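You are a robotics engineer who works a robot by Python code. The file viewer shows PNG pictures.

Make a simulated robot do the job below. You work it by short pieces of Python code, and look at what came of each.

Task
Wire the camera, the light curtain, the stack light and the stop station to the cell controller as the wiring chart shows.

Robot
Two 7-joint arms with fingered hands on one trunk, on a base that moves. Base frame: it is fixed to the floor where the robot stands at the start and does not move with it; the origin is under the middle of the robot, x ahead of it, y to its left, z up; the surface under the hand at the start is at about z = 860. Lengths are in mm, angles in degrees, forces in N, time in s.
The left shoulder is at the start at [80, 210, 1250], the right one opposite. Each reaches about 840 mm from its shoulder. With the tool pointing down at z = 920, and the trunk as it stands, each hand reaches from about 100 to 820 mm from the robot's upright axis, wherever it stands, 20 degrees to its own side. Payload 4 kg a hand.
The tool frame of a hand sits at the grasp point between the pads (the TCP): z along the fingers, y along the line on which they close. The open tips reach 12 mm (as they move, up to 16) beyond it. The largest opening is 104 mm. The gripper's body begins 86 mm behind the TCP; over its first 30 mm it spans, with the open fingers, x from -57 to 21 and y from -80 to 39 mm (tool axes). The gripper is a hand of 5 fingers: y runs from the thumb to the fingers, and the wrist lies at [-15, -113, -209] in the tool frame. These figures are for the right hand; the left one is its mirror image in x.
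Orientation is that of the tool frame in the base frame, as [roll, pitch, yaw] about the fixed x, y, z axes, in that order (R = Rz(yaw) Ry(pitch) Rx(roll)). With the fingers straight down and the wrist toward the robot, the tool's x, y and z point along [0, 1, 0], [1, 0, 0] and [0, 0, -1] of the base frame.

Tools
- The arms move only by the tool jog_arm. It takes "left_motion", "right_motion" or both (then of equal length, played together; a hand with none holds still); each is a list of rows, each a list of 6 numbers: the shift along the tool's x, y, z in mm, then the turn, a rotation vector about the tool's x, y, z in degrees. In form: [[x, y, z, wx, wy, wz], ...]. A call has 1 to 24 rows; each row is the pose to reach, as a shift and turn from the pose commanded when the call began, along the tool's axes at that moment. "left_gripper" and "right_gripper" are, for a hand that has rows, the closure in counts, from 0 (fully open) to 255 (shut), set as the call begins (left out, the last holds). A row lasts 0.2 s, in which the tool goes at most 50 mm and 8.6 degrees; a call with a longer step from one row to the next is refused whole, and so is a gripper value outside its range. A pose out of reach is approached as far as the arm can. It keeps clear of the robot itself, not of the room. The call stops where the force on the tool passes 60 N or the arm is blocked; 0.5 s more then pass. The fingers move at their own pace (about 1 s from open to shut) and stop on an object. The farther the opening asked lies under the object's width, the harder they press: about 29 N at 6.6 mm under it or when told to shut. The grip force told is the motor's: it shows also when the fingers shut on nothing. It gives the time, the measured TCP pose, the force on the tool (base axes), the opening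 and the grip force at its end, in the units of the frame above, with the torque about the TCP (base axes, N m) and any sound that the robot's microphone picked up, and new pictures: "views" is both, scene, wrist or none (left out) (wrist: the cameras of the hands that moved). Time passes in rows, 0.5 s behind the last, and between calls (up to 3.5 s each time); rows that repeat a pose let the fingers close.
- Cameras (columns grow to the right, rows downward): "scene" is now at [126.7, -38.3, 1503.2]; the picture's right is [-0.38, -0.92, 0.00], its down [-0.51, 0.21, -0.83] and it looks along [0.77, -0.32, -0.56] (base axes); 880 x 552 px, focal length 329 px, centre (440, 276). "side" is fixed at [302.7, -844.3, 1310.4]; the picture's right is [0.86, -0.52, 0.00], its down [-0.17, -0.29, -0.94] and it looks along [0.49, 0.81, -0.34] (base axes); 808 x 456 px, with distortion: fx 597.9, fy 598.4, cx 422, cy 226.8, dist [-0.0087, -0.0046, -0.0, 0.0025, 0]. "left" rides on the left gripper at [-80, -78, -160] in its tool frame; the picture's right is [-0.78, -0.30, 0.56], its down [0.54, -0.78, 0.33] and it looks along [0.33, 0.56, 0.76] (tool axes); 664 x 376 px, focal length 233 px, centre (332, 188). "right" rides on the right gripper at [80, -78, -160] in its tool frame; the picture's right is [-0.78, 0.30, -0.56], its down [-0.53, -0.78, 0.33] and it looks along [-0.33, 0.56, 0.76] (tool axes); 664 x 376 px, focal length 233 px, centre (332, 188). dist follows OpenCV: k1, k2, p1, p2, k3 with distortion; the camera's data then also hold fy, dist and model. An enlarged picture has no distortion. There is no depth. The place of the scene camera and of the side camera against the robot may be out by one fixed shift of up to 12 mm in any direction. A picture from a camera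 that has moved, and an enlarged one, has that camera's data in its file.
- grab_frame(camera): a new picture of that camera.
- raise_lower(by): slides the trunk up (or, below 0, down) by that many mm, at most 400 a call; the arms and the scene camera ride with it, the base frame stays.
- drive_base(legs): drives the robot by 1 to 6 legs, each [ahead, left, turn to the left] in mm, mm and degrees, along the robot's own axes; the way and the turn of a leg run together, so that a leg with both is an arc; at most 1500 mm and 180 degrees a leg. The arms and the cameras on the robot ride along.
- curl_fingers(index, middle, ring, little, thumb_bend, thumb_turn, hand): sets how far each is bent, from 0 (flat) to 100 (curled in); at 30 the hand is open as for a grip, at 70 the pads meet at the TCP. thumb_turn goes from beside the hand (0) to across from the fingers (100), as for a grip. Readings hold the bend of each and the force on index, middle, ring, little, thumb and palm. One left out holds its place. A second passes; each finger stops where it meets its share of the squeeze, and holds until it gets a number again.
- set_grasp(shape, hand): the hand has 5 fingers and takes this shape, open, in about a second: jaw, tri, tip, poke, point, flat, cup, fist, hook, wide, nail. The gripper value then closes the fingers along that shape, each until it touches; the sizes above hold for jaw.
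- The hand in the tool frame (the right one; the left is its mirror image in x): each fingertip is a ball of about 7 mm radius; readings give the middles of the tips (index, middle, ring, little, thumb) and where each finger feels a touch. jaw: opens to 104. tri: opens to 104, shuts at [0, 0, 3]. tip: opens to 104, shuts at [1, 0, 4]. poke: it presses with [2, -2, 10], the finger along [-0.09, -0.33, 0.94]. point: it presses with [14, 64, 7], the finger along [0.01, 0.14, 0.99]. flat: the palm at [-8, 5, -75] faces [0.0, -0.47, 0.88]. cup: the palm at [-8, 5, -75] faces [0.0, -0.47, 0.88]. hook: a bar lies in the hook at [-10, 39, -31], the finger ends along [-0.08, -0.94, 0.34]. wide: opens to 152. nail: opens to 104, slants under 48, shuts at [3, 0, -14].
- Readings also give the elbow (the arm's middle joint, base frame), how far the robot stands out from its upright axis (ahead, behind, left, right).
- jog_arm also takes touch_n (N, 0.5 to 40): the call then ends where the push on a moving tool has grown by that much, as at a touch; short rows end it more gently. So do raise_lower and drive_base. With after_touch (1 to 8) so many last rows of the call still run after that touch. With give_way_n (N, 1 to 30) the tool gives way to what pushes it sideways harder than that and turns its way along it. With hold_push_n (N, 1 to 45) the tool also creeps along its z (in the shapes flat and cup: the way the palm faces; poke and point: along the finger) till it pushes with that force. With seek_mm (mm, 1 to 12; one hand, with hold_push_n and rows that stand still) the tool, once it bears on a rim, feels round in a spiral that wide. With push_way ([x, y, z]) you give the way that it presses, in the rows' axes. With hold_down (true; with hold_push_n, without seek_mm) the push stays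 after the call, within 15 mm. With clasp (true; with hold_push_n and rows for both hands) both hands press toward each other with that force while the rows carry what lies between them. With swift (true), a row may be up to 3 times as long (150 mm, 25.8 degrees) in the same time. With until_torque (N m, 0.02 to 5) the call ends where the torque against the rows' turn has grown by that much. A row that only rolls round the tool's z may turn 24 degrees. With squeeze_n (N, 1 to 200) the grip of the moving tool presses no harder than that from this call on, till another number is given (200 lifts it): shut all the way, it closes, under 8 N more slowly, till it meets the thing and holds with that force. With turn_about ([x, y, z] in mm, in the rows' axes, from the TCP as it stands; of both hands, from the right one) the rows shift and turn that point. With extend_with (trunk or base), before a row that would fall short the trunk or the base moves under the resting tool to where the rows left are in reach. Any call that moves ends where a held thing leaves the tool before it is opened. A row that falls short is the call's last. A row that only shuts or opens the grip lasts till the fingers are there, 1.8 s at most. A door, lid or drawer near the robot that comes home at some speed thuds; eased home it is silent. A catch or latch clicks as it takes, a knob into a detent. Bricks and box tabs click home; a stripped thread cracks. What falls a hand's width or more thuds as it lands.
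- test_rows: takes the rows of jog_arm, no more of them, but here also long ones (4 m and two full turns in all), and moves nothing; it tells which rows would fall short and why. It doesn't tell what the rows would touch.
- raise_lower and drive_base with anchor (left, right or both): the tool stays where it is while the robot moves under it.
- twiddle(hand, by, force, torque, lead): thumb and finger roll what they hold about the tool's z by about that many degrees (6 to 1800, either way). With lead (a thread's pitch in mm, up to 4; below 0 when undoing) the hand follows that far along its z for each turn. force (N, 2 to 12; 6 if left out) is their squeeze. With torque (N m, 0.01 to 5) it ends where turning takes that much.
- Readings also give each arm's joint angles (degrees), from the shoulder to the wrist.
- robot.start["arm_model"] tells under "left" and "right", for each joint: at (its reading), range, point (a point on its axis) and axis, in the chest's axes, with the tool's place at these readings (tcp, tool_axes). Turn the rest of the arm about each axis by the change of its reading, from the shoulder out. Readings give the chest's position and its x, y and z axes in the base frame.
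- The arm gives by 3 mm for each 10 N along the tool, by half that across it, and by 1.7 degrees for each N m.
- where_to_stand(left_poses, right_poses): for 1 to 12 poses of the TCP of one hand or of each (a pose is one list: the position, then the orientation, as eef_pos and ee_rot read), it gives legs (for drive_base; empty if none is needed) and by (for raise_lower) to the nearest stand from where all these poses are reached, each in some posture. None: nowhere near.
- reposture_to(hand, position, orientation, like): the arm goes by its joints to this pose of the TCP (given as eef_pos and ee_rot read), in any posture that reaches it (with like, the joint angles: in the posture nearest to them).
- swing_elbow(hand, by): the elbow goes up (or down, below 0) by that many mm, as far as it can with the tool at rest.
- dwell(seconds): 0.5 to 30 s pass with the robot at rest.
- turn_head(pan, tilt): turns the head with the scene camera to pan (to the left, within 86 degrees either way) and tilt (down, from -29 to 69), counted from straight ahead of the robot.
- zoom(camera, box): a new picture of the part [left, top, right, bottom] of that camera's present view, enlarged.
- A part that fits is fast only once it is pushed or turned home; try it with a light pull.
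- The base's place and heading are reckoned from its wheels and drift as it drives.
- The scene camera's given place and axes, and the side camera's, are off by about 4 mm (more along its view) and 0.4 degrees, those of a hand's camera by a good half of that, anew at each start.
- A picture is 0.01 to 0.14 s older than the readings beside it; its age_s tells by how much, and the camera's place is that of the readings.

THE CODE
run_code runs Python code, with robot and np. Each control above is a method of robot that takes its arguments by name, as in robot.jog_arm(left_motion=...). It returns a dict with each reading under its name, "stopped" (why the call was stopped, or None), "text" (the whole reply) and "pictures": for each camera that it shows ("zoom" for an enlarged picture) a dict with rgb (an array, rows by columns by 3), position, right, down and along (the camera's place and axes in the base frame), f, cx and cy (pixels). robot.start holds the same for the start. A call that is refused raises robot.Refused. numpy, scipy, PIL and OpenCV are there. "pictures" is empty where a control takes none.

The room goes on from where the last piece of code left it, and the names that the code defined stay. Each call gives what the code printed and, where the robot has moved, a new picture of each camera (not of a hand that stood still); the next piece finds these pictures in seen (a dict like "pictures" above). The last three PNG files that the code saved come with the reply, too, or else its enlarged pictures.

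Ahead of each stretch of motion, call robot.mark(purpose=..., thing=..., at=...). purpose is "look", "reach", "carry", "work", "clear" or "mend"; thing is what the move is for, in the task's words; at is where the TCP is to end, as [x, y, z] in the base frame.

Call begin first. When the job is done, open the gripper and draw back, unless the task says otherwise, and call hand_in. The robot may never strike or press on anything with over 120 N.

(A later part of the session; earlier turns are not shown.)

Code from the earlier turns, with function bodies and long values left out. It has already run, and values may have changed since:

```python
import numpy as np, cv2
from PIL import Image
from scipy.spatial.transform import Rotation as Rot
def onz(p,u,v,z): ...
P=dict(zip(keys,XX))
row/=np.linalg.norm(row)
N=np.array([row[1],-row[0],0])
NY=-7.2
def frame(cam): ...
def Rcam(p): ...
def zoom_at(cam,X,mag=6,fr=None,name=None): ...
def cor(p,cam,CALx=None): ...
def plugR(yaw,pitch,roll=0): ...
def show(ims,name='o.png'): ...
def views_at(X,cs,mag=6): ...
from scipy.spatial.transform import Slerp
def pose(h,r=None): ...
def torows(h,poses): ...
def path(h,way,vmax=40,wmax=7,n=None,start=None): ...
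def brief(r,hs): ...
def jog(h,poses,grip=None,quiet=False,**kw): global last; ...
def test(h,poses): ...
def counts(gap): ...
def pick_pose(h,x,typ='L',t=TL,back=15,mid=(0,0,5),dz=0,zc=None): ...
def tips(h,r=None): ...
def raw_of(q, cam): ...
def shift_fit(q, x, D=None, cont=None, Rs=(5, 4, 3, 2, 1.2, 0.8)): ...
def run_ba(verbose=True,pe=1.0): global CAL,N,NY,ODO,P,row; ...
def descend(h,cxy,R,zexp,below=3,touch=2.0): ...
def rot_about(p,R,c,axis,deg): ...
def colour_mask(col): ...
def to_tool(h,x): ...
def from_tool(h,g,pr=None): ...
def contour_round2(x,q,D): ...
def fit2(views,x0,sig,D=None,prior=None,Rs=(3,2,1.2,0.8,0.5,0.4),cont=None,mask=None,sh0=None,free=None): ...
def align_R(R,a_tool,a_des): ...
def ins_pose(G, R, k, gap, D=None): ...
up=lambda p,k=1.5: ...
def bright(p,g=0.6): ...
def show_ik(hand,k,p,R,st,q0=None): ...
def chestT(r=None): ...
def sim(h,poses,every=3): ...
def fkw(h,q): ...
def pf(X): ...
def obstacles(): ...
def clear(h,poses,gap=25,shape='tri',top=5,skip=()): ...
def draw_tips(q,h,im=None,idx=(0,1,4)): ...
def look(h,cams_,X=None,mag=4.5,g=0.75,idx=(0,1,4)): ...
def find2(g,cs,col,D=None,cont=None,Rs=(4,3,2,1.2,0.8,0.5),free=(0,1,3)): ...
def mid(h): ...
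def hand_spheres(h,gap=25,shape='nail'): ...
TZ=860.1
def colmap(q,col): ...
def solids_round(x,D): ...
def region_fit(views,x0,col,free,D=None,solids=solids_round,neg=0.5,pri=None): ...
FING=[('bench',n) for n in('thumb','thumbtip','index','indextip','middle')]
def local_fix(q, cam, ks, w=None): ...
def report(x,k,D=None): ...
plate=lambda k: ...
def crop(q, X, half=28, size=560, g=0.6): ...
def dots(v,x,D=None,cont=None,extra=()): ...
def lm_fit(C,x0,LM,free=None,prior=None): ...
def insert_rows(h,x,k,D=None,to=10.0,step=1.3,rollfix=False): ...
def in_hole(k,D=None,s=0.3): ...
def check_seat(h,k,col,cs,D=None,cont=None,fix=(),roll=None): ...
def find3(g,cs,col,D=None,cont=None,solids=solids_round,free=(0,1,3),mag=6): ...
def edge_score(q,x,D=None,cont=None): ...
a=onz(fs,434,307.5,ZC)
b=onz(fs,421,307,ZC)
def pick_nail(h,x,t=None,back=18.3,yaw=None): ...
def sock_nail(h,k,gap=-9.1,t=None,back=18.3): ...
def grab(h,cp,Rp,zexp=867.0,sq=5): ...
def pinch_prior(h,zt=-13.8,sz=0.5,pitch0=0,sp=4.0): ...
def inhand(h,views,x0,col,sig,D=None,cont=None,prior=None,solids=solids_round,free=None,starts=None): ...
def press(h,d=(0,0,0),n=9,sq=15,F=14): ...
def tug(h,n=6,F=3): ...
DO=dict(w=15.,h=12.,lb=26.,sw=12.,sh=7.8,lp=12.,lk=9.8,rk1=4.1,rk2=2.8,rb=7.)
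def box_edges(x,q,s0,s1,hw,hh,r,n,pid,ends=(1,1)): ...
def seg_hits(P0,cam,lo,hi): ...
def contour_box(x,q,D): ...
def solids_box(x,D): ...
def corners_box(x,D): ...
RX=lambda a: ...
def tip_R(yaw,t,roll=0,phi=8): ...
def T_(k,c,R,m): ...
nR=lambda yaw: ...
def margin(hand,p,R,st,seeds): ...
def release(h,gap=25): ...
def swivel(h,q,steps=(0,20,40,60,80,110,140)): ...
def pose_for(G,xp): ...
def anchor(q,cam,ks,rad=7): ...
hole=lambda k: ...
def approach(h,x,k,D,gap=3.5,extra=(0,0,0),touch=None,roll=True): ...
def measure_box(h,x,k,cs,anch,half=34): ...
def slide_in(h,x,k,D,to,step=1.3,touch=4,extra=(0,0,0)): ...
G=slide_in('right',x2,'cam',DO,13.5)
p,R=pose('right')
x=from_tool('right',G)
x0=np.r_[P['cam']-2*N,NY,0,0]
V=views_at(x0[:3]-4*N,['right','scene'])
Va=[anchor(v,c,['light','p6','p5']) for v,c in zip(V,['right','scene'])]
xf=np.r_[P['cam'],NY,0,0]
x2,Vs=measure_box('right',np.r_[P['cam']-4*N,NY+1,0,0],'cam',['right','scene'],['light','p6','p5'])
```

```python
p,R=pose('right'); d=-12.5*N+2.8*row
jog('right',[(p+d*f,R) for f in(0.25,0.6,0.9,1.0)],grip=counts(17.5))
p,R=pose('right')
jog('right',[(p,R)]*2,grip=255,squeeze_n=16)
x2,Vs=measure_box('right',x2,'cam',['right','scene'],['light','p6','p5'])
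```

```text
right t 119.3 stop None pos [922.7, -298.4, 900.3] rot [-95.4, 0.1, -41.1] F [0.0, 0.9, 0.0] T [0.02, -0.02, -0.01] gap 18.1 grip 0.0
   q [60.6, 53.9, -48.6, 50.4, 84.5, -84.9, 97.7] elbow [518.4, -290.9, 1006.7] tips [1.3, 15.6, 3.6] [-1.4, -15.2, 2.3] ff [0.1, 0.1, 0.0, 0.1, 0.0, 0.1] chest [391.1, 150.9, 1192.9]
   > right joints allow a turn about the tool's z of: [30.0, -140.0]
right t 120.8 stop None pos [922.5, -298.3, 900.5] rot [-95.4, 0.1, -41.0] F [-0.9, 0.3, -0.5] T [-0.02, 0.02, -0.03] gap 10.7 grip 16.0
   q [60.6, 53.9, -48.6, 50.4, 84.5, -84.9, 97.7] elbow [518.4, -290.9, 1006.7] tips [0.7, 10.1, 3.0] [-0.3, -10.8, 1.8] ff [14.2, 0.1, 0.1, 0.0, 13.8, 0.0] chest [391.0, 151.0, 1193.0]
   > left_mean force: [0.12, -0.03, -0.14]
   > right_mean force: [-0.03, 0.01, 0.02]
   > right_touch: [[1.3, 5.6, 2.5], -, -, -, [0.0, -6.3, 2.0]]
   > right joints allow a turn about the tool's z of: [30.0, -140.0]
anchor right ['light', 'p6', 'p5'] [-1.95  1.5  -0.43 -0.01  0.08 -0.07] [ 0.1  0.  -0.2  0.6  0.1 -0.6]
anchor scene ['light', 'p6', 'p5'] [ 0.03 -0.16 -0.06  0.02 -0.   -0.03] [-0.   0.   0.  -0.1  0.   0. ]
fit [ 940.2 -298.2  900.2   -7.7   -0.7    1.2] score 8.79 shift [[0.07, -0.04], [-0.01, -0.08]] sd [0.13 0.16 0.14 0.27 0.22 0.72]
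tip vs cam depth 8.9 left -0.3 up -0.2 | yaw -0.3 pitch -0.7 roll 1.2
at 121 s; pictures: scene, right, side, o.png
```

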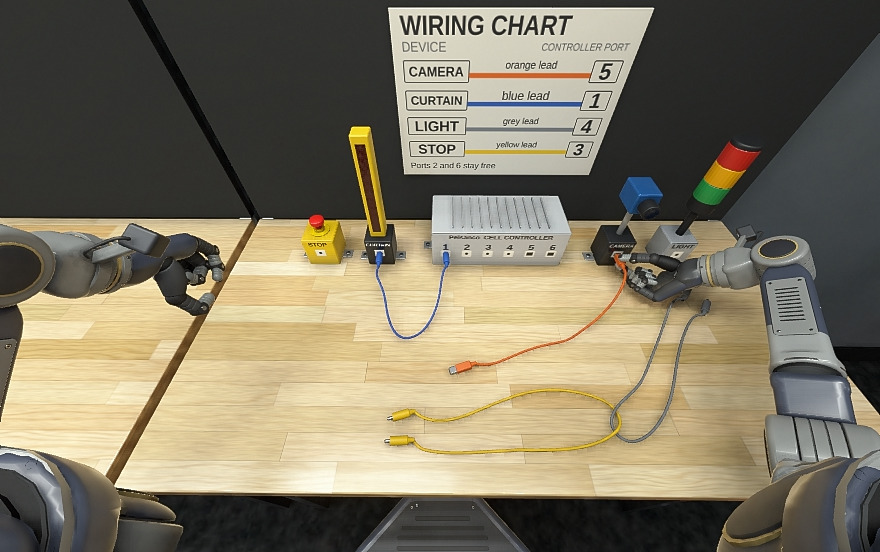

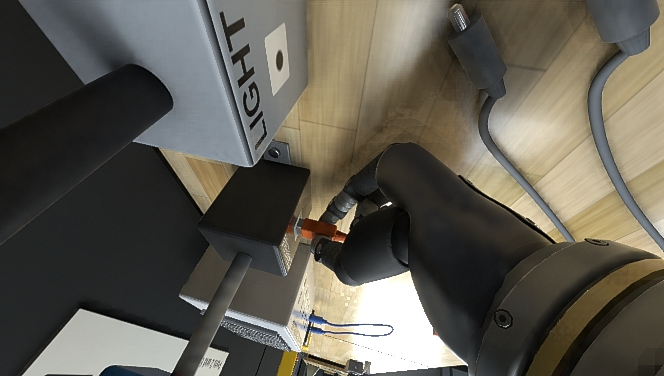

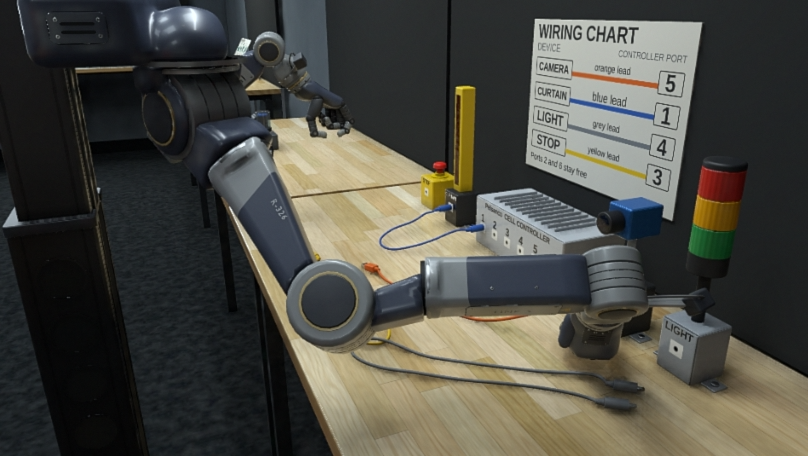

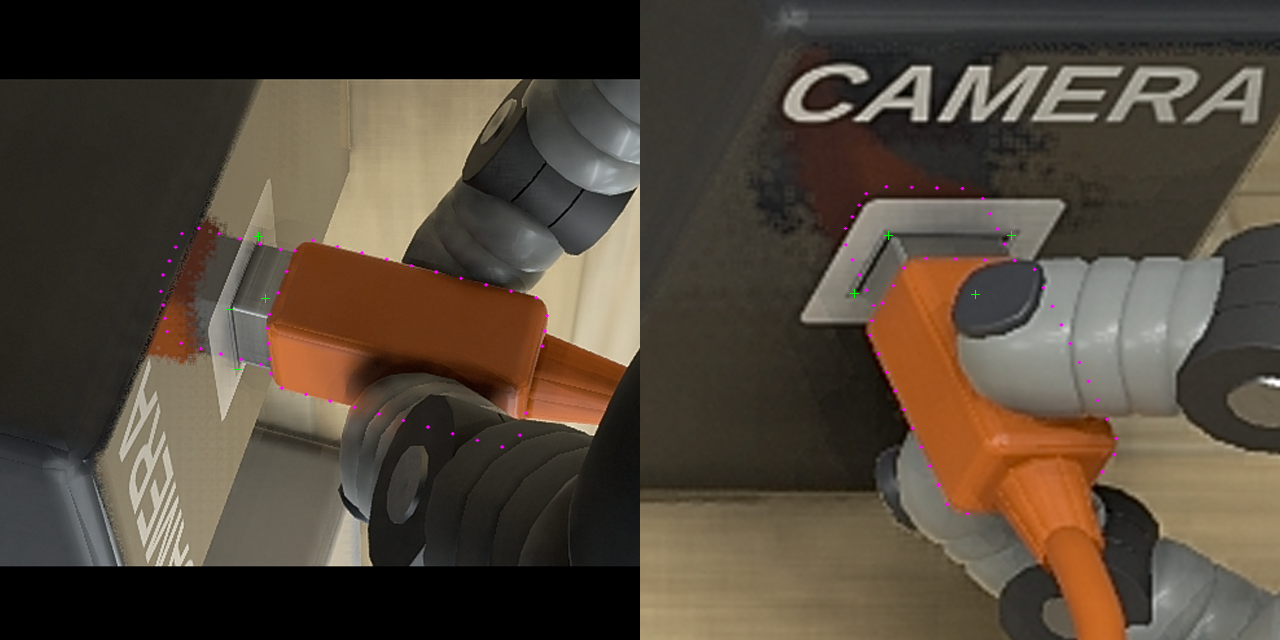

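```python
import inspect
print(np.round(x,1), np.round(pose('right')[0],1))
p0=pose('right')[0].copy()
robot.mark(purpose='work',thing='orange plug into the camera socket',at=[float(v) for v in p0+4*N])
r=press('right',n=7,sq=18,F=17)
print(r['text'][:1200])
print('advance',(pose('right')[0]-p0)@N,(pose('right')[0]-p0)@row,(pose('right')[0]-p0)[2])
```

```text
[ 946.4 -300.7  901.1   -7.3   -0.1    0.5] [ 922.5 -298.3  900.5]
right t 122.3 stop None pos [925.2, -300.6, 900.9] rot [-95.4, 0.5, -40.6] F [-14.8, 0.8, 0.9] T [0.08, 0.07, 0.01] gap 9.3 grip 18.4
   q [58.8, 55.2, -48.1, 47.2, 84.9, -84.9, 96.6] elbow [528.2, -288.9, 1014.3] tips [3.0, 10.2, 3.9] [-2.9, -10.3, 1.7] ff [15.0, 0.0, 0.0, 0.0, 17.0, 0.1] chest [388.2, 151.4, 1193.1]
   > left_mean force: [0.1, -0.04, 0.24]
   > right_mean force: [-10.71, 0.88, 0.36]
   > right_touch: [[2.3, 5.5, 3.1], -, -, -, [-1.3, -5.5, 1.5]]
   > right joints allow a turn about the tool's z of: [30.0, -140.0]
t: 122.3
left_eef_pos: [829.3, 438.0, 1031.1]
left_ee_rot: [179.8, 10.3, 90.2]
left_contact_force: [0.4, -0.5, -0.3]
left_mean force: [0.1, -0.04, 0.24]
left_ft_torque: [0.03, 0.01, 0.0]
left_finger_gap: 25.2
left_grip_force: 0.0
left_shape: nail
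left_bend: [71.0, 93.0, 95.0, 96.0, 50.0, 100.0]
left_finger forces: [0.0, 0.1, 0.1, 0.0, 0.0, 0.0]
left_fingertips: [[-1.8, 20.7, -14.0], [9.1, -4.3, -46.7], [24.6, -7.3, -55.2], [37.3, -8.0, -62.0], [-3.2, -21.3, -15.0]]
left_joint angles: [87.8, 61.2, -59.2, 120.0, 67.8, -91.3, 26.6]
left_elbow: [519.7, 607.4, 1041.0]
right_eef_pos: [925.2, -300.6, 900.9]
right_ee_rot: [-95.4, 0.5, -40.6]
right_contact_force: [-14.8, 0.8, 0.9]
right_mean force: [-10.71, 0.88, 0.36]
right_ft_torque: [0.08, 0.07, 0.01]
right_finger_gap: 9.3
right_grip_force: 18.4
right_shape: tip
right_bend: [67.0, 100.0, 100.0, 100.0, 66.0, 100.0]
right_finger forces: [15.0, 0.0, 0.0, 0.0, 17.0, 0.1]
right_fingertips: [[3.0, 10.2, 3.9], [-7.3, -3.1, -59.5], [-25.1, -3.4, -65.4], [-37.6, -5.7, -70.9], [-2.9, -10.3, 1.7]]
right_touch: [[2.3, 5.5, 3.1], -, -, -, [-1.3, -5.5, 1.5]]
right_joint angles: [58.8, 55.2, -48.1, 47.2, 84.9, -84.9, 96.6]
right_elbow: [528.2, -288.9, 
advance 2.9726006206408595 -1.9348502655673048 0.39999999999997726
at 122 s; pictures: scene, right, side
```

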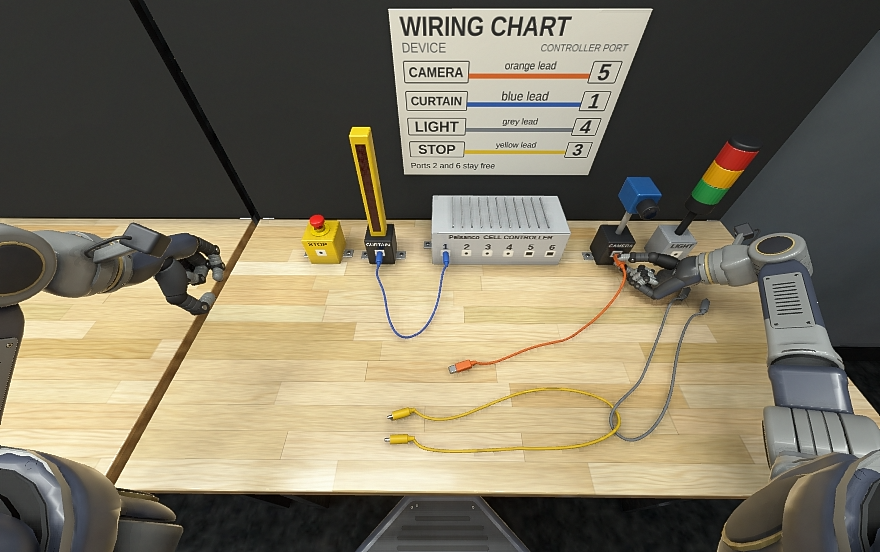

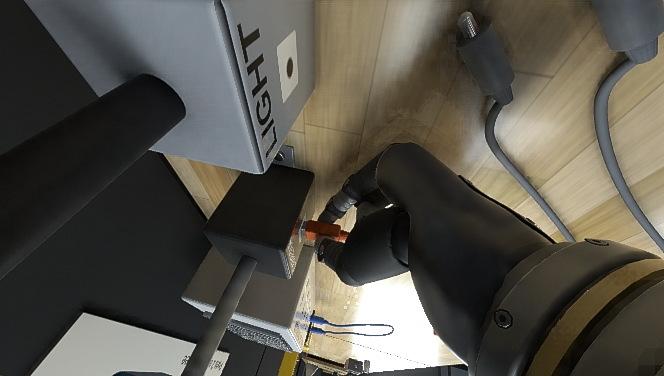

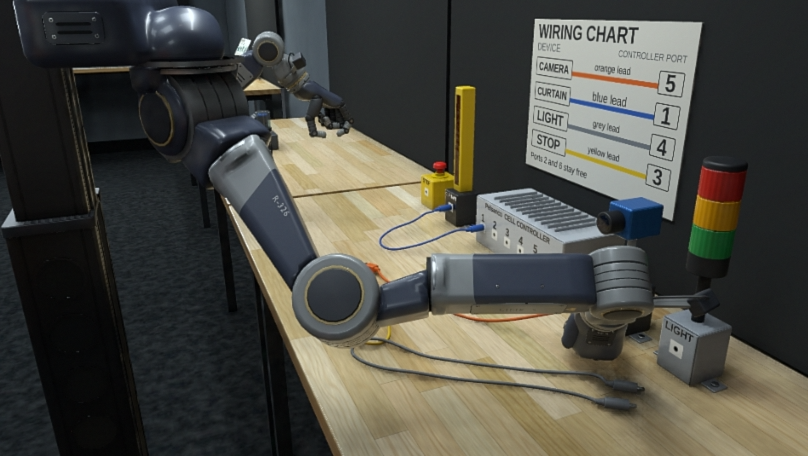

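```python
print([l for l in r['text'].split('\n') if 'heard' in l or 'sound' in l])
x,Vs=measure_box('right',x,'cam',['right','scene'],['light','p6','p5'])
print(np.round(to_tool('right',x)[0],1))
```

```text
[]
anchor right ['light', 'p6', 'p5'] [-2.07  1.49 -0.32 -0.01  0.09 -0.13] [ 0.1  0.  -0.2  0.7  0.1 -0.7]
anchor scene ['p6', 'p5'] [-0.02 -0.06 -0.02 -0.01  0.01 -0.02] [-0.  0.  0. -0.]
fit [ 945.1 -299.2  900.    -4.8    3.     0.2] score 5.99 shift [[0.04, -0.02], [-0.01, -0.04]] sd [0.16 0.19 0.16 0.44 0.41 1.21]
tip vs cam depth 13.9 left 0.0 up 0.4 | yaw 2.6 pitch 3.0 roll 0.2
[14.2 -0.6 14.1]
at 122 s; pictures: o.png
```

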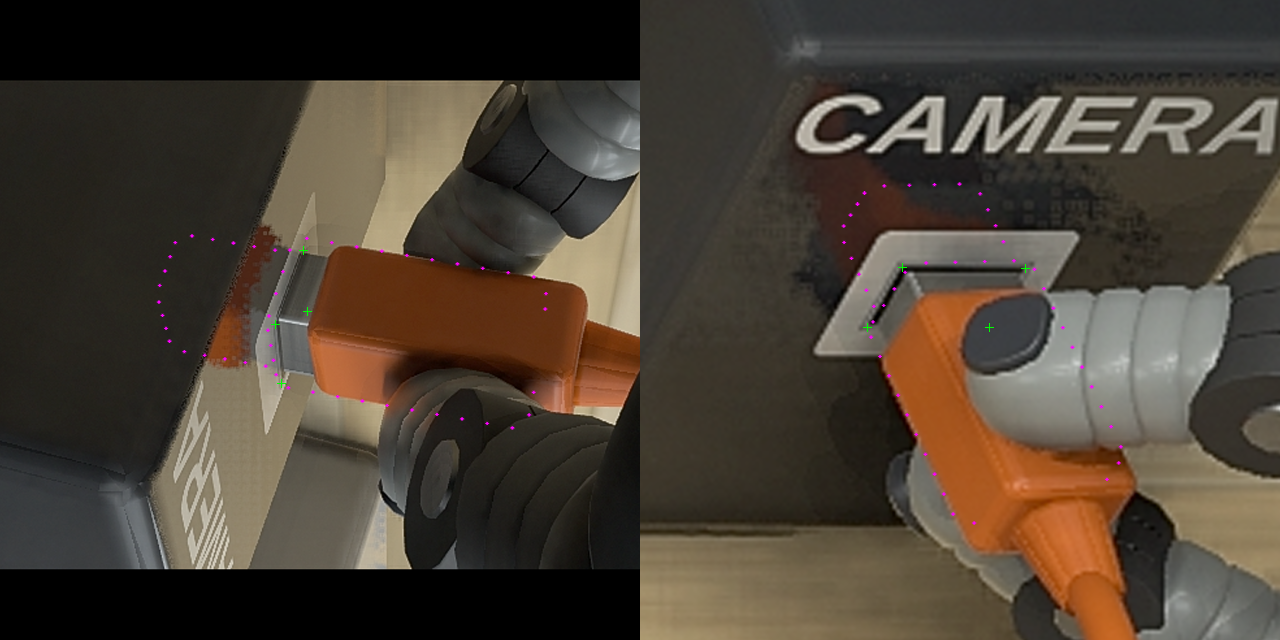

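```python
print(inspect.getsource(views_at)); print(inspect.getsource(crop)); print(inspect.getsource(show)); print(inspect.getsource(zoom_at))
v1=views_at(P['p5']-0.5*45.9*row,['scene'])[0]
v2=views_at(np.r_[745,75,866.],['scene','side'])
ims=[crop(v1,P['p5'],half=25,size=500,g=0.8),crop(v1,P['p5']-45.9*row,half=25,size=500,g=0.8),crop(v2[0],np.r_[745,75,866.],half=45,size=500,g=1),crop(v2[1],np.r_[745,75,866.],half=45,size=500,g=1)]
show(ims)
```

```text
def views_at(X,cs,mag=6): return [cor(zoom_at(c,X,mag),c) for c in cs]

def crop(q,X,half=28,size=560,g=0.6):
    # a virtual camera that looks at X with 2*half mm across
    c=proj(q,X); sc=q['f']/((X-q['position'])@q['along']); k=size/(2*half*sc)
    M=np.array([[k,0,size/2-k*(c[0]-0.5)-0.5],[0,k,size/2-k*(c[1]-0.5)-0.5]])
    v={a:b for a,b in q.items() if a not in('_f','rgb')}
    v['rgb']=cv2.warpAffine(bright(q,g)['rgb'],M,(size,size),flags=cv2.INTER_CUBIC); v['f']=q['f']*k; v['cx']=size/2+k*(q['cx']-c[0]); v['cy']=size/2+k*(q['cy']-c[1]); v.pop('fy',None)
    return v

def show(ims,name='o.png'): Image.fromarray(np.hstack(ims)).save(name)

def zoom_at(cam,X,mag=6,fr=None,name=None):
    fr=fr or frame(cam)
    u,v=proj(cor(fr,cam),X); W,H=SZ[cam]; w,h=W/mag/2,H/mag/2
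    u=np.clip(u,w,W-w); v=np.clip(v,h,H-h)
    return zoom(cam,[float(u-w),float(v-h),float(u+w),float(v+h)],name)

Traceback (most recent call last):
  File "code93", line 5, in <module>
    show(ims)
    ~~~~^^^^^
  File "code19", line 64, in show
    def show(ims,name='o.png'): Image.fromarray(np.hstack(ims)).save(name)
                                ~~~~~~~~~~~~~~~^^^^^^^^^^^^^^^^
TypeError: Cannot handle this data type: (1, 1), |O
at 122 s; pictures: 572_zoom.png, 574_zoom.png, 576_zoom.png
```

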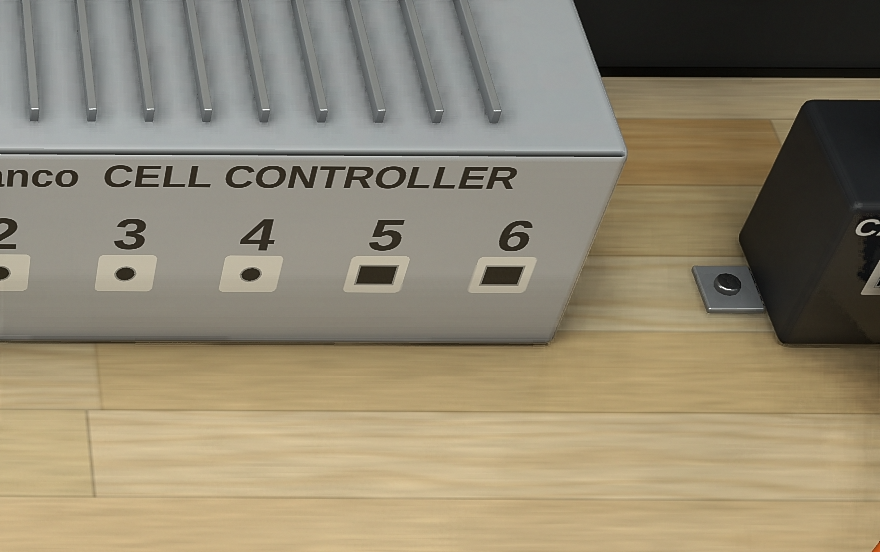

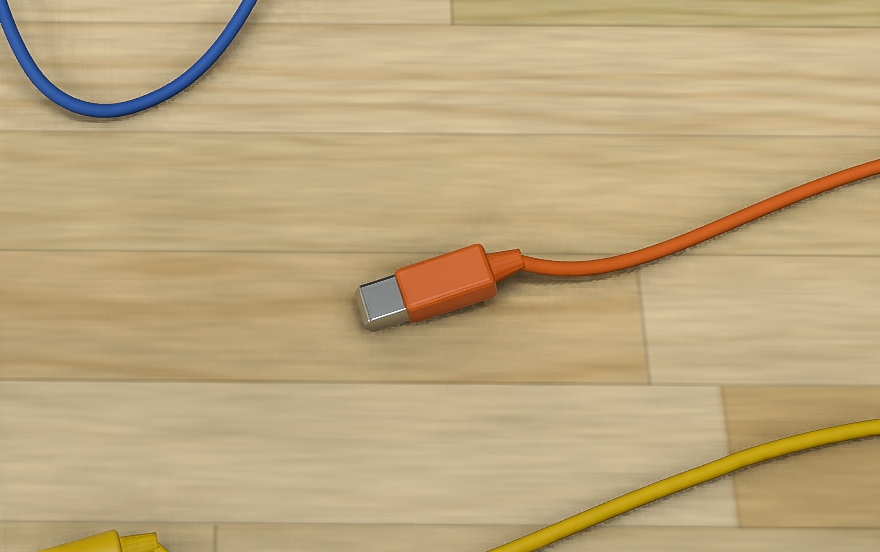

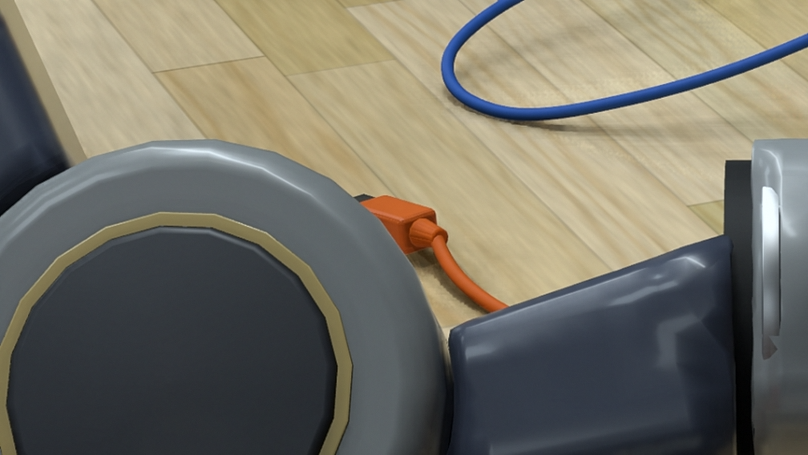

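```python
x0=np.r_[946.4,-300.7,901.1,-7.3,-0.1,0.5]
print(report(x0,'cam',DO))
x0[:3]=P['cam']-4.0*N
V=views_at(x0[:3]-4*N,['right','scene']); Va=[anchor(v,c,['light','p6','p5']) for v,c in zip(V,['right','scene'])]
show([dots(crop(v,x0[:3]-10*N,half=30,size=700,g=0.8),x0,D=DO,cont=contour_box,extra=hole('cam')) for v in Va])
print(tips('right')[[0,4]]-x0[:3])
```

```text
tip vs cam depth 15.3 left -1.9 up 0.8 | yaw 0.1 pitch -0.1 roll 0.5
[14.96663423 -3.84944491  0.82653862]
anchor right ['light', 'p6', 'p5'] [-2.07  1.48 -0.3  -0.02  0.09 -0.13] [ 0.1  0.  -0.3  0.8  0.1 -0.7]
anchor scene ['p6', 'p5'] [-0.02 -0.06 -0.02 -0.01  0.01 -0.02] [-0.  0.  0. -0.]
[[-10.95171018  -2.29646222  -9.89848007]
 [-15.4645047    1.2276989   10.76828006]]
at 122 s; pictures: o.png
```

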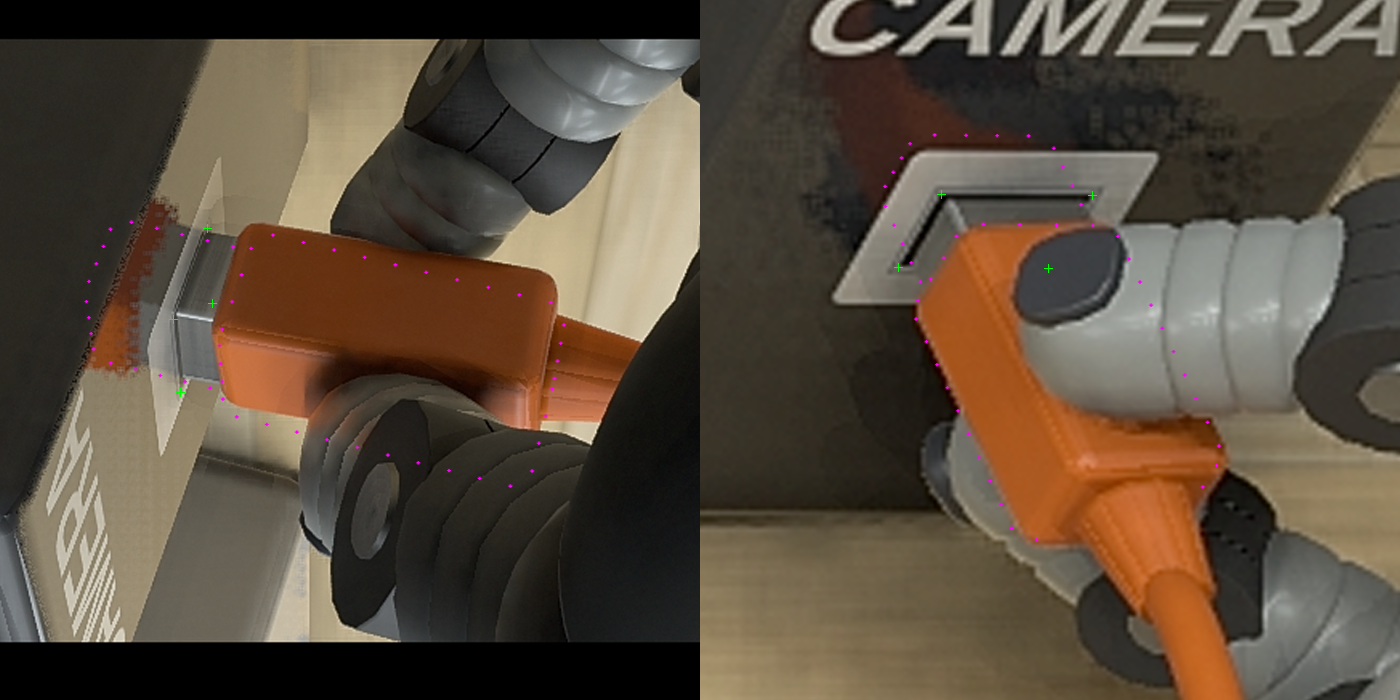

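```python
xg=np.r_[P['cam']-4.0*N,NY+2,2,0]
x,Vs=measure_box('right',xg,'cam',['right','scene'],['light','p6','p5'])
tp=tips('right')[[0,4]]
for t_ in tp: print(np.round(plugR(*x[3:]).T@(t_-x[:3]),1))
```

```text
anchor right ['light', 'p6', 'p5'] [-2.07  1.48 -0.3  -0.02  0.09 -0.13] [ 0.1  0.  -0.3  0.8  0.1 -0.7]
anchor scene ['p6', 'p5'] [-0.02 -0.06 -0.02 -0.01  0.01 -0.02] [-0.  0.  0. -0.]
fit [ 940.9 -298.8  899.8   -4.9    2.8    0.1] score 8.34 shift [[-0.01, 0.01], [0.02, 0.01]] sd [0.13 0.16 0.15 0.3  0.27 0.85]
tip vs cam depth 9.6 left -0.2 up 0.2 | yaw 2.4 pitch 2.8 roll 0.1
[-11.8  -2.5  -8.9]
[-15.6   0.7  12. ]
at 122 s; pictures: o.png
```

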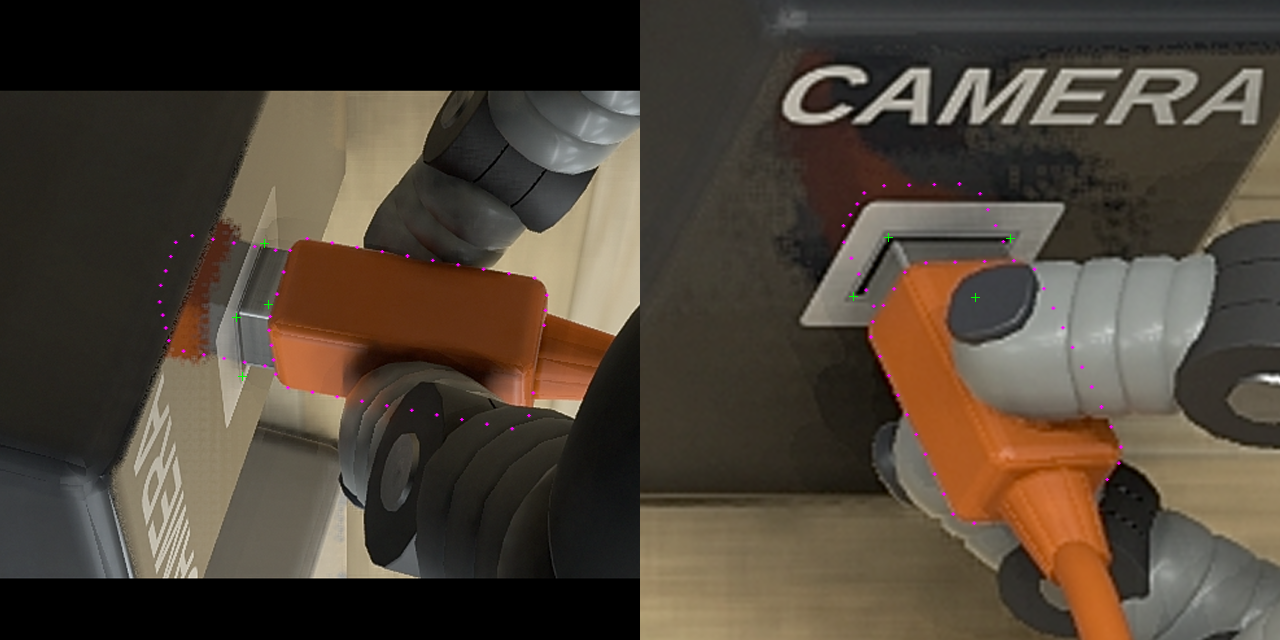

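```python
p,R=pose('right'); m=mid('right')
for th in (0,4,7):
    Rn=R@Rot.from_euler('z',th,degrees=True).as_matrix()
    pn=m+1.0*row+np.r_[0,0,1.8]+4*N-Rn@(R.T@(m-p))
    print(th, clear('right',[(pn,Rn)],10,'tip',skip=FING))
```

```text
clear: [(3.7, 0, 'cam', 'thumbtip'), (6.1, 0, 'cam', 'indextip'), (8.0, 0, 'cam', 'thumb'), (9.2, 0, 'bench', 'ring'), (10.0, 0, 'cam', 'index')]
0 None
clear: [(2.9, 0, 'cam', 'thumbtip'), (6.8, 0, 'cam', 'indextip'), (7.0, 0, 'cam', 'thumb'), (10.9, 0, 'cam', 'index'), (11.1, 0, 'bench', 'palm')]
4 None
clear: [(2.3, 0, 'cam', 'thumbtip'), (6.3, 0, 'cam', 'thumb'), (7.4, 0, 'cam', 'indextip'), (10.9, 0, 'bench', 'palm'), (11.6, 0, 'cam', 'index')]
7 None
at 122 s; pictures: none, as the robot has not moved
```

```python
p,R=pose('right'); m=mid('right'); off=R.T@(m-p); ps=[]
for f in (0.4,0.8,1,1,1):
    Rn=R@Rot.from_euler('z',5*f,degrees=True).as_matrix()
    ps.append((m+f*(1.0*row+np.r_[0,0,1.8])-Rn@off,Rn))
robot.mark(purpose='work',thing='orange plug into the camera socket',at=[float(v) for v in ps[-1][0]+3*N])
r=jog('right',ps,grip=255,squeeze_n=19,hold_push_n=18,push_way=[float(v) for v in R.T@N])
print([l for l in r['text'].split('\n') if 'heard' in l or 'sound' in l])
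d=pose('right')[0]-p; print('advance',d@N,d@row,d[2])
xg=x.copy(); xg[:3]+=1.5*N; xg[3:]=[NY,0,0]
x,Vs=measure_box('right',xg,'cam',['right','scene'],['light','p6','p5'])
for t_ in tips('right')[[0,4]]: print(np.round(plugR(*x[3:]).T@(t_-x[:3]),1))
```

```text
right t 123.5 stop None pos [929.7, -298.9, 900.9] rot [-95.7, 5.3, -41.0] F [-14.8, 3.0, -0.4] T [-0.02, 0.03, 0.01] gap 9.6 grip 19.3
   q [56.4, 57.6, -47.5, 42.8, 86.0, -87.5, 99.0] elbow [541.6, -292.8, 1023.6] tips [3.0, 10.2, 3.9] [-2.0, -9.9, 1.9] ff [18.2, 0.0, 0.1, 0.0, 17.3, 0.1] chest [388.3, 151.6, 1193.0]
   > left_mean force: [-0.31, -0.3, -0.28]
   > right_mean force: [-14.55, 2.34, -0.19]
   > right_touch: [[2.0, 6.5, 2.9], -, -, -, [-2.2, -4.4, 2.2]]
   > right joints allow a turn about the tool's z of: [20.0, -140.0]
   > heard: snap
['heard: snap']
advance 4.24490398105371 2.2629163023926684 0.0
anchor right ['light', 'p6', 'p5'] [-2.98  1.47 -0.29 -0.03  0.11 -0.17] [ 0.1  0.  -0.3  0.9  0.1 -0.9]
anchor scene ['p6', 'p5'] [-0.04 -0.04 -0.02 -0.    0.01 -0.02] [-0.  0.  0. -0.]
fit [ 944.3 -298.5  900.1   -6.9   -0.3   -1.4] score 7.48 shift [[-0.04, 0.02], [0.05, 0.03]] sd [0.13 0.17 0.15 0.31 0.31 0.84]
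tip vs cam depth 12.9 left 0.1 up -0.2 | yaw 0.4 pitch -0.3 roll -1.4
[-11.1  -0.7 -10.1]
[-13.8   0.6  10.5]
at 124 s; pictures: scene, right, side, o.png
```

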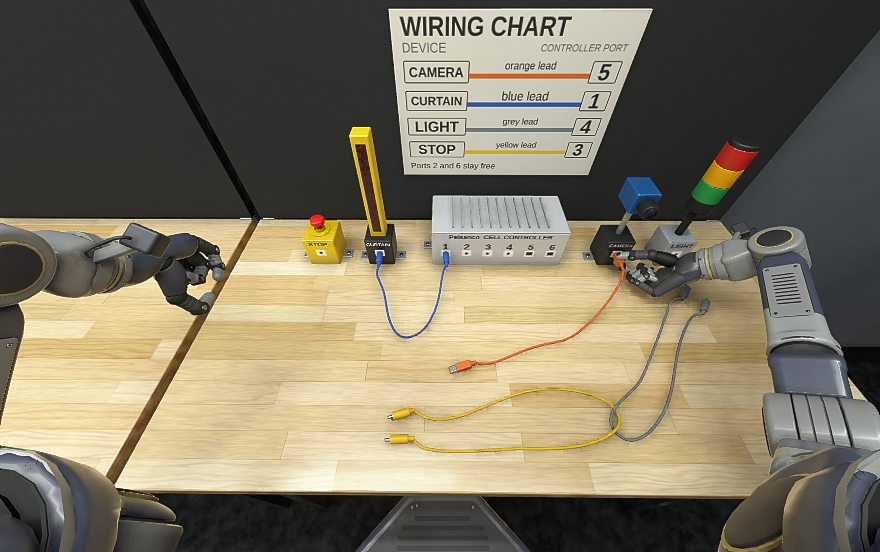

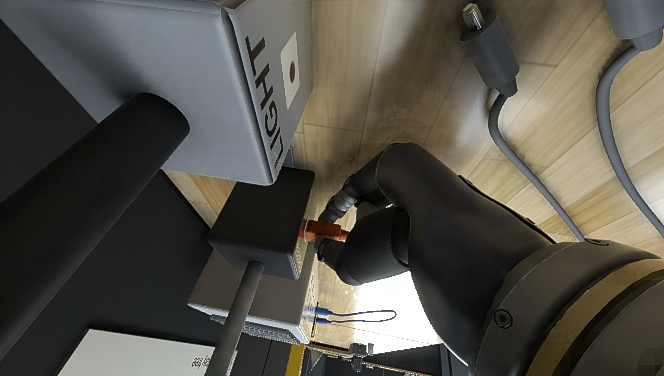

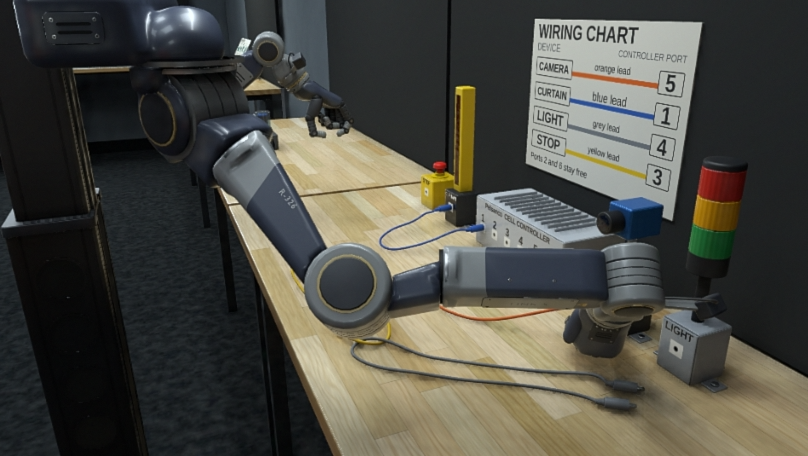

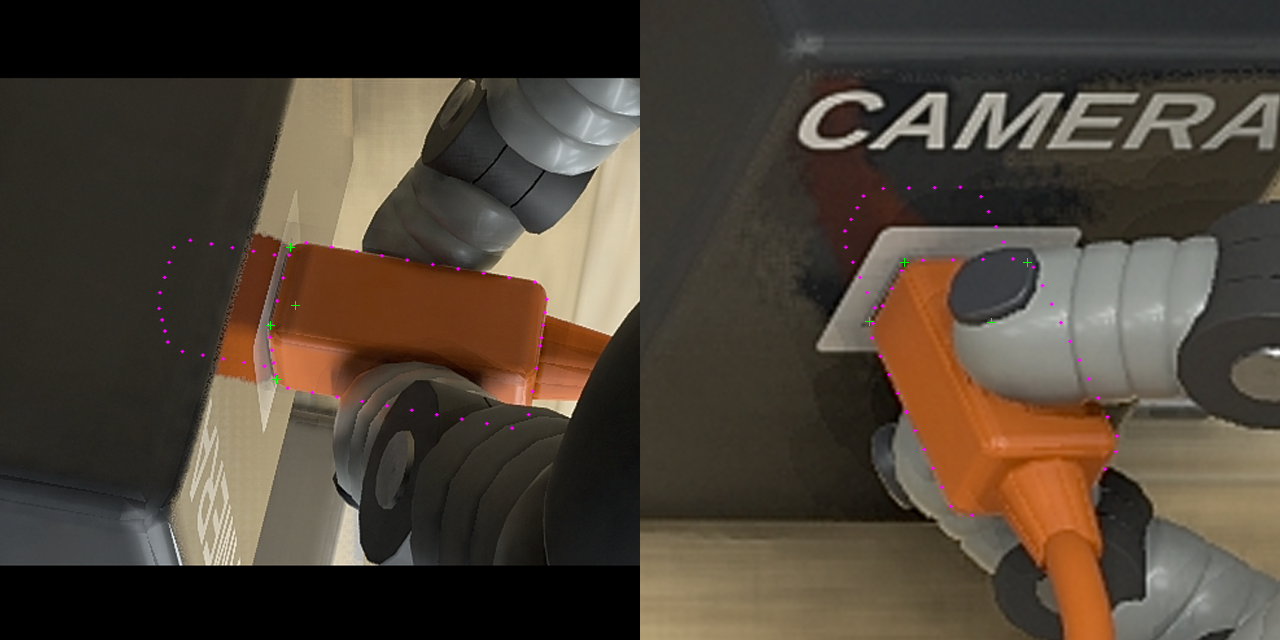

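```python
robot.mark(purpose='work',thing='orange plug in the camera socket (light pull)',at=[float(v) for v in pose('right')[0]-1*N])
p=pose('right')[0].copy()
r=tug('right'); d=pose('right')[0]-p; print('moved',d@N,d@row,d[2])
x,Vs=measure_box('right',x,'cam',['right','scene'],['light','p6','p5'])
```

```text
right t 124.9 stop None pos [926.3, -297.1, 901.3] rot [-95.4, 4.7, -41.4] F [5.8, -1.4, -1.0] T [-0.01, -0.04, 0.01] gap 9.5 grip 18.7
   q [58.5, 55.7, -47.6, 47.1, 85.3, -87.5, 100.4] elbow [531.9, -293.2, 1013.7] tips [2.9, 9.9, 3.5] [2.3, -10.9, 1.7] ff [16.8, 0.1, 0.0, 0.1, 16.2, 0.1] chest [392.2, 150.1, 1194.3]
   > left_mean force: [0.03, 0.09, -0.07]
   > right_mean force: [0.01, -0.18, -0.61]
   > right_touch: [[3.0, 6.5, 3.0], -, -, -, [1.9, -5.4, 2.0]]
   > right joints allow a turn about the tool's z of: [30.0, -150.0]
moved -3.6027183666944276 1.3492295469204219 0.39999999999997726
anchor right ['light', 'p6', 'p5'] [-1.59  2.16  0.11  0.02  0.06 -0.15] [ 0.1  0.  -0.2  0.6  0.  -0.6]
anchor scene ['p6', 'p5'] [-0.04 -0.05 -0.03 -0.    0.01 -0.02] [-0.  0.  0. -0.]
fit [ 944.1 -298.5  900.7   -8.1   -2.6    0.4] score 7.34 shift [[-0.0, -0.0], [0.02, -0.01]] sd [0.14 0.17 0.15 0.32 0.31 0.9 ]
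tip vs cam depth 12.8 left -0.2 up -0.2 | yaw -0.7 pitch -2.6 roll 0.4
at 125 s; pictures: scene, right, side, o.png
```

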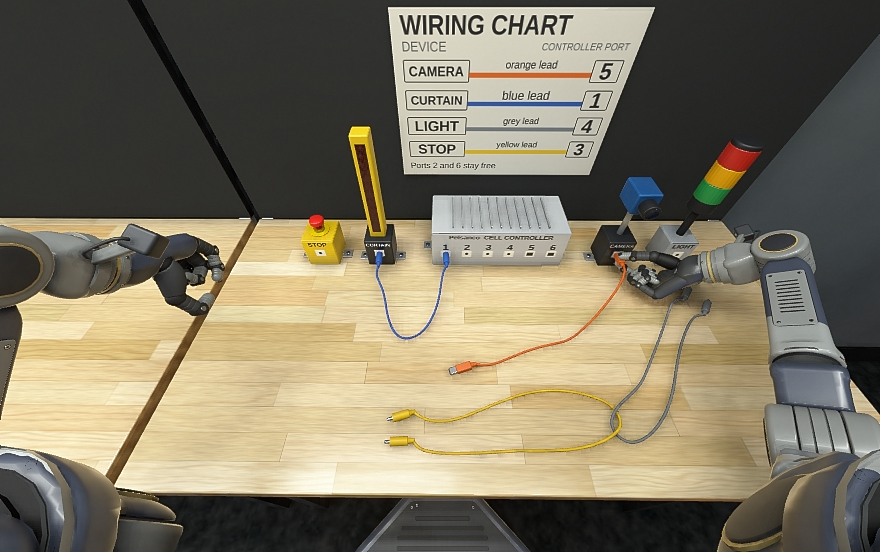

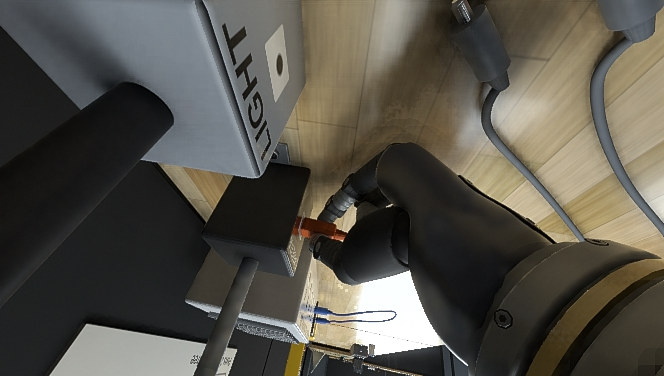

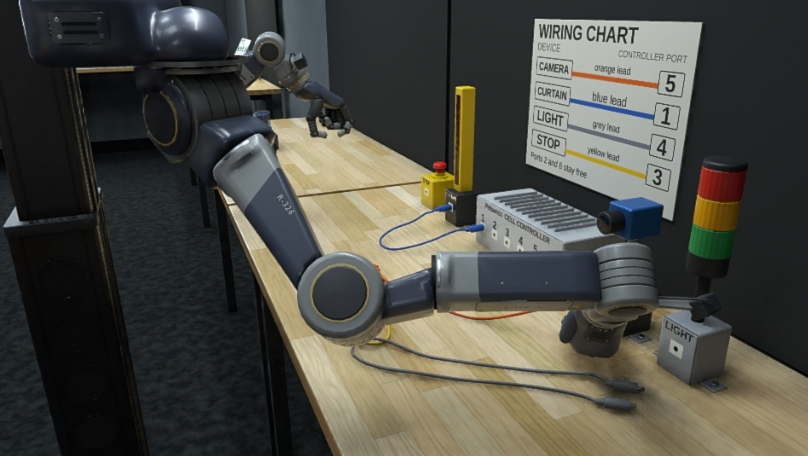

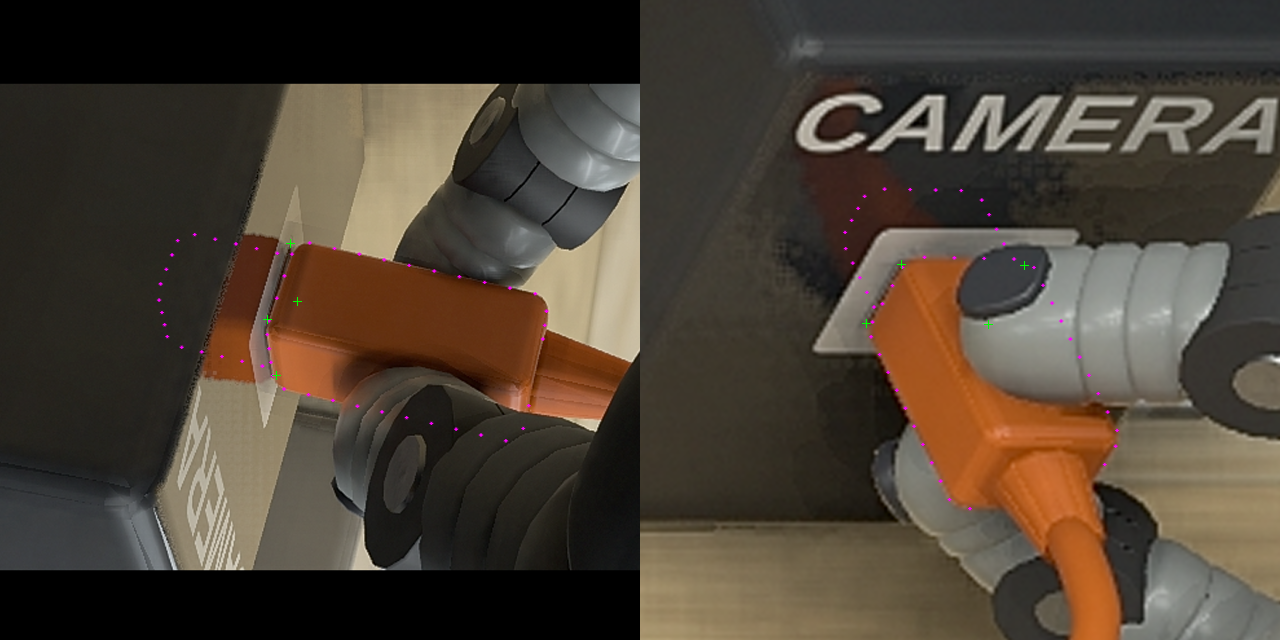

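```python
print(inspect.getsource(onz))
fr=cor(frame('scene'),'scene')
a=onz(fr,(456,369),866); b=onz(fr,(471,365),866); print(a,b,np.degrees(np.arctan2(*(a-b)[1::-1])))
yaw=np.degrees(np.arctan2(*(a-b)[1::-1]))
xs2,V=find3(np.r_[a[:2],TZ+6.75,yaw,0,90],['scene'],'orange',D=DO,cont=contour_box,solids=solids_box)
im2=np.array(Image.open('o.png'))
xs,V=find3(np.r_[a[:2],TZ+5.75,yaw,0,0],['scene'],'orange',D=DO,cont=contour_box,solids=solids_box)
show([np.array(Image.open('o.png')),im2])
```

```text
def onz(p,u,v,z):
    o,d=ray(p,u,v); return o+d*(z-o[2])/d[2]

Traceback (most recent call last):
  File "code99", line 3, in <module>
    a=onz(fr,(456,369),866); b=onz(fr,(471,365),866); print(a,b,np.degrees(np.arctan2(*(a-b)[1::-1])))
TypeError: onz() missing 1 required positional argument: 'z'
at 125 s; pictures: none, as the robot has not moved
```

```python
a=onz(fr,456,369,866); b=onz(fr,471,365,866); print(a,b,np.degrees(np.arctan2(*(a-b)[1::-1])))
yaw=np.degrees(np.arctan2(*(a-b)[1::-1]))
xs2,V=find3(np.r_[a[:2],TZ+6.75,yaw,0,90],['scene'],'orange',D=DO,cont=contour_box,solids=solids_box)
im2=np.array(Image.open('o.png'))
xs,V=find3(np.r_[a[:2],TZ+5.75,yaw,0,0],['scene'],'orange',D=DO,cont=contour_box,solids=solids_box)
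show([np.array(Image.open('o.png')),im2])
```

```text
[741.46090914  87.59837381 866.        ] [745.72590892  59.69780003 866.        ] 98.69119498650302
scene [739.7  87.1 866.8  99.5   0.   90. ] 3.4
scene [740.   86.6 865.8 101.4   0.    0. ] 4.5
at 125 s; pictures: o.png
```

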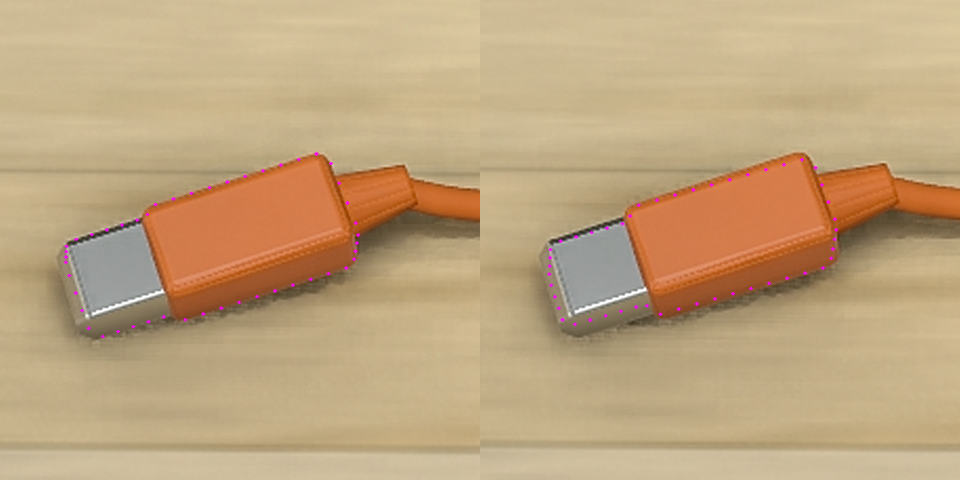

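```python
xB=xs[0].copy()
pp,Rp,cp=pick_nail('right',xB,back=19.5)
p,R=pose('right'); z_=R[:,2].copy(); z_[2]=0; z_/=np.linalg.norm(z_)
print('angle',np.degrees(Rot.from_matrix(R.T@Rp).magnitude()),np.round(np.degrees(Rot.from_matrix(Rp@R.T).as_rotvec())))
sl=Slerp([0,1],Rot.from_matrix([R,Rp]))
rel=[(p+0.6*N,R)]*2+[(p-5*z_-1*row,R),(p-13*z_-4*row,R),(p-22*z_-7*row+[0,0,5],R)]
way=[(p-32*z_-8*row+[0,0,30],sl(0.05).as_matrix()),(np.r_[850,-270,985],sl(0.35).as_matrix()),(np.r_[790,-110,975],sl(0.75).as_matrix()),(pp+[10,-30,70],sl(0.97).as_matrix())]
ps=rel+path('right',way,vmax=45,wmax=8.2,start=rel[-1])
print(len(ps)); clear('right',ps,20,'tip',skip=FING); clear('right',ps[8:],20,'tip'); sim('right',ps); test('right',ps[:24])
```

```text
angle 149.47960544345034 [-83. -65. 106.]
25
clear: [(5.0, 1, 'cam', 'thumbtip'), (9.2, 0, 'cam', 'thumb'), (10.2, 0, 'cam', 'indextip'), (14.3, 0, 'cam', 'index'), (17.4, 1, 'tower', 'camera')]
clear: [(22.1, 1, 'tower', 'camera'), (34.8, 0, 'camhead', 'thumb'), (35.7, 0, 'camhead', 'thumbtip'), (44.8, 0, 'cam', 'indextip'), (46.3, 0, 'cam', 'index')]
0 [ 58.  56. -48.  46.  85. -87. 100.] err 0.0 elbow [ 534. -291. 1016.] wrist [ 793. -443. 1035.]
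3 [ 59.  57. -47.  44.  86. -88.  98.] err 0.0 elbow [ 530. -295. 1019.] wrist [ 784. -456. 1035.]
6 [ 60.  61. -47.  43.  86. -92.  92.] err 0.0 elbow [ 530. -307. 1036.] wrist [ 777. -477. 1065.]
9 [ 64.  62. -49.  56.  85. -96.  78.] err 0.0 elbow [ 513. -317. 1042.] wrist [ 767. -457. 1121.]
12 [ 68.  59. -51.  72.  82. -97.  65.] err 0.0 elbow [ 492. -315. 1031.] wrist [ 752. -406. 1151.]
15 [ 71.  55. -56.  89.  77. -95.  54.] err 0.0 elbow [ 477. -306. 1015.] wrist [ 737. -335. 1165.]
18 [ 72.  52. -62. 108.  70. -92.  46.] err 0.0 elbow [ 472. -296. 1001.] wrist [ 714. -241. 1172.]
21 [ 67.  47. -76. 124.  53. -87.  44.] err 0.0 elbow [ 486. -281.  988.] wrist [ 680. -123. 1155.]
24 [ 57.  44. -90. 128.  34. -84.  48.] err 0.0 elbow [ 518. -263.  979.] wrist [ 656.  -39. 1126.]
every row is in reach
right fingertips at the last pose, as now bent (base frame): [[762.0, 32.0, 924.0], [756.0, 5.0, 983.0], [756.0, -13.0, 986.0], [757.0, -26.0, 988.0], [741.0, 28.0, 926.0]]
at 125 s; pictures: scene, side
```

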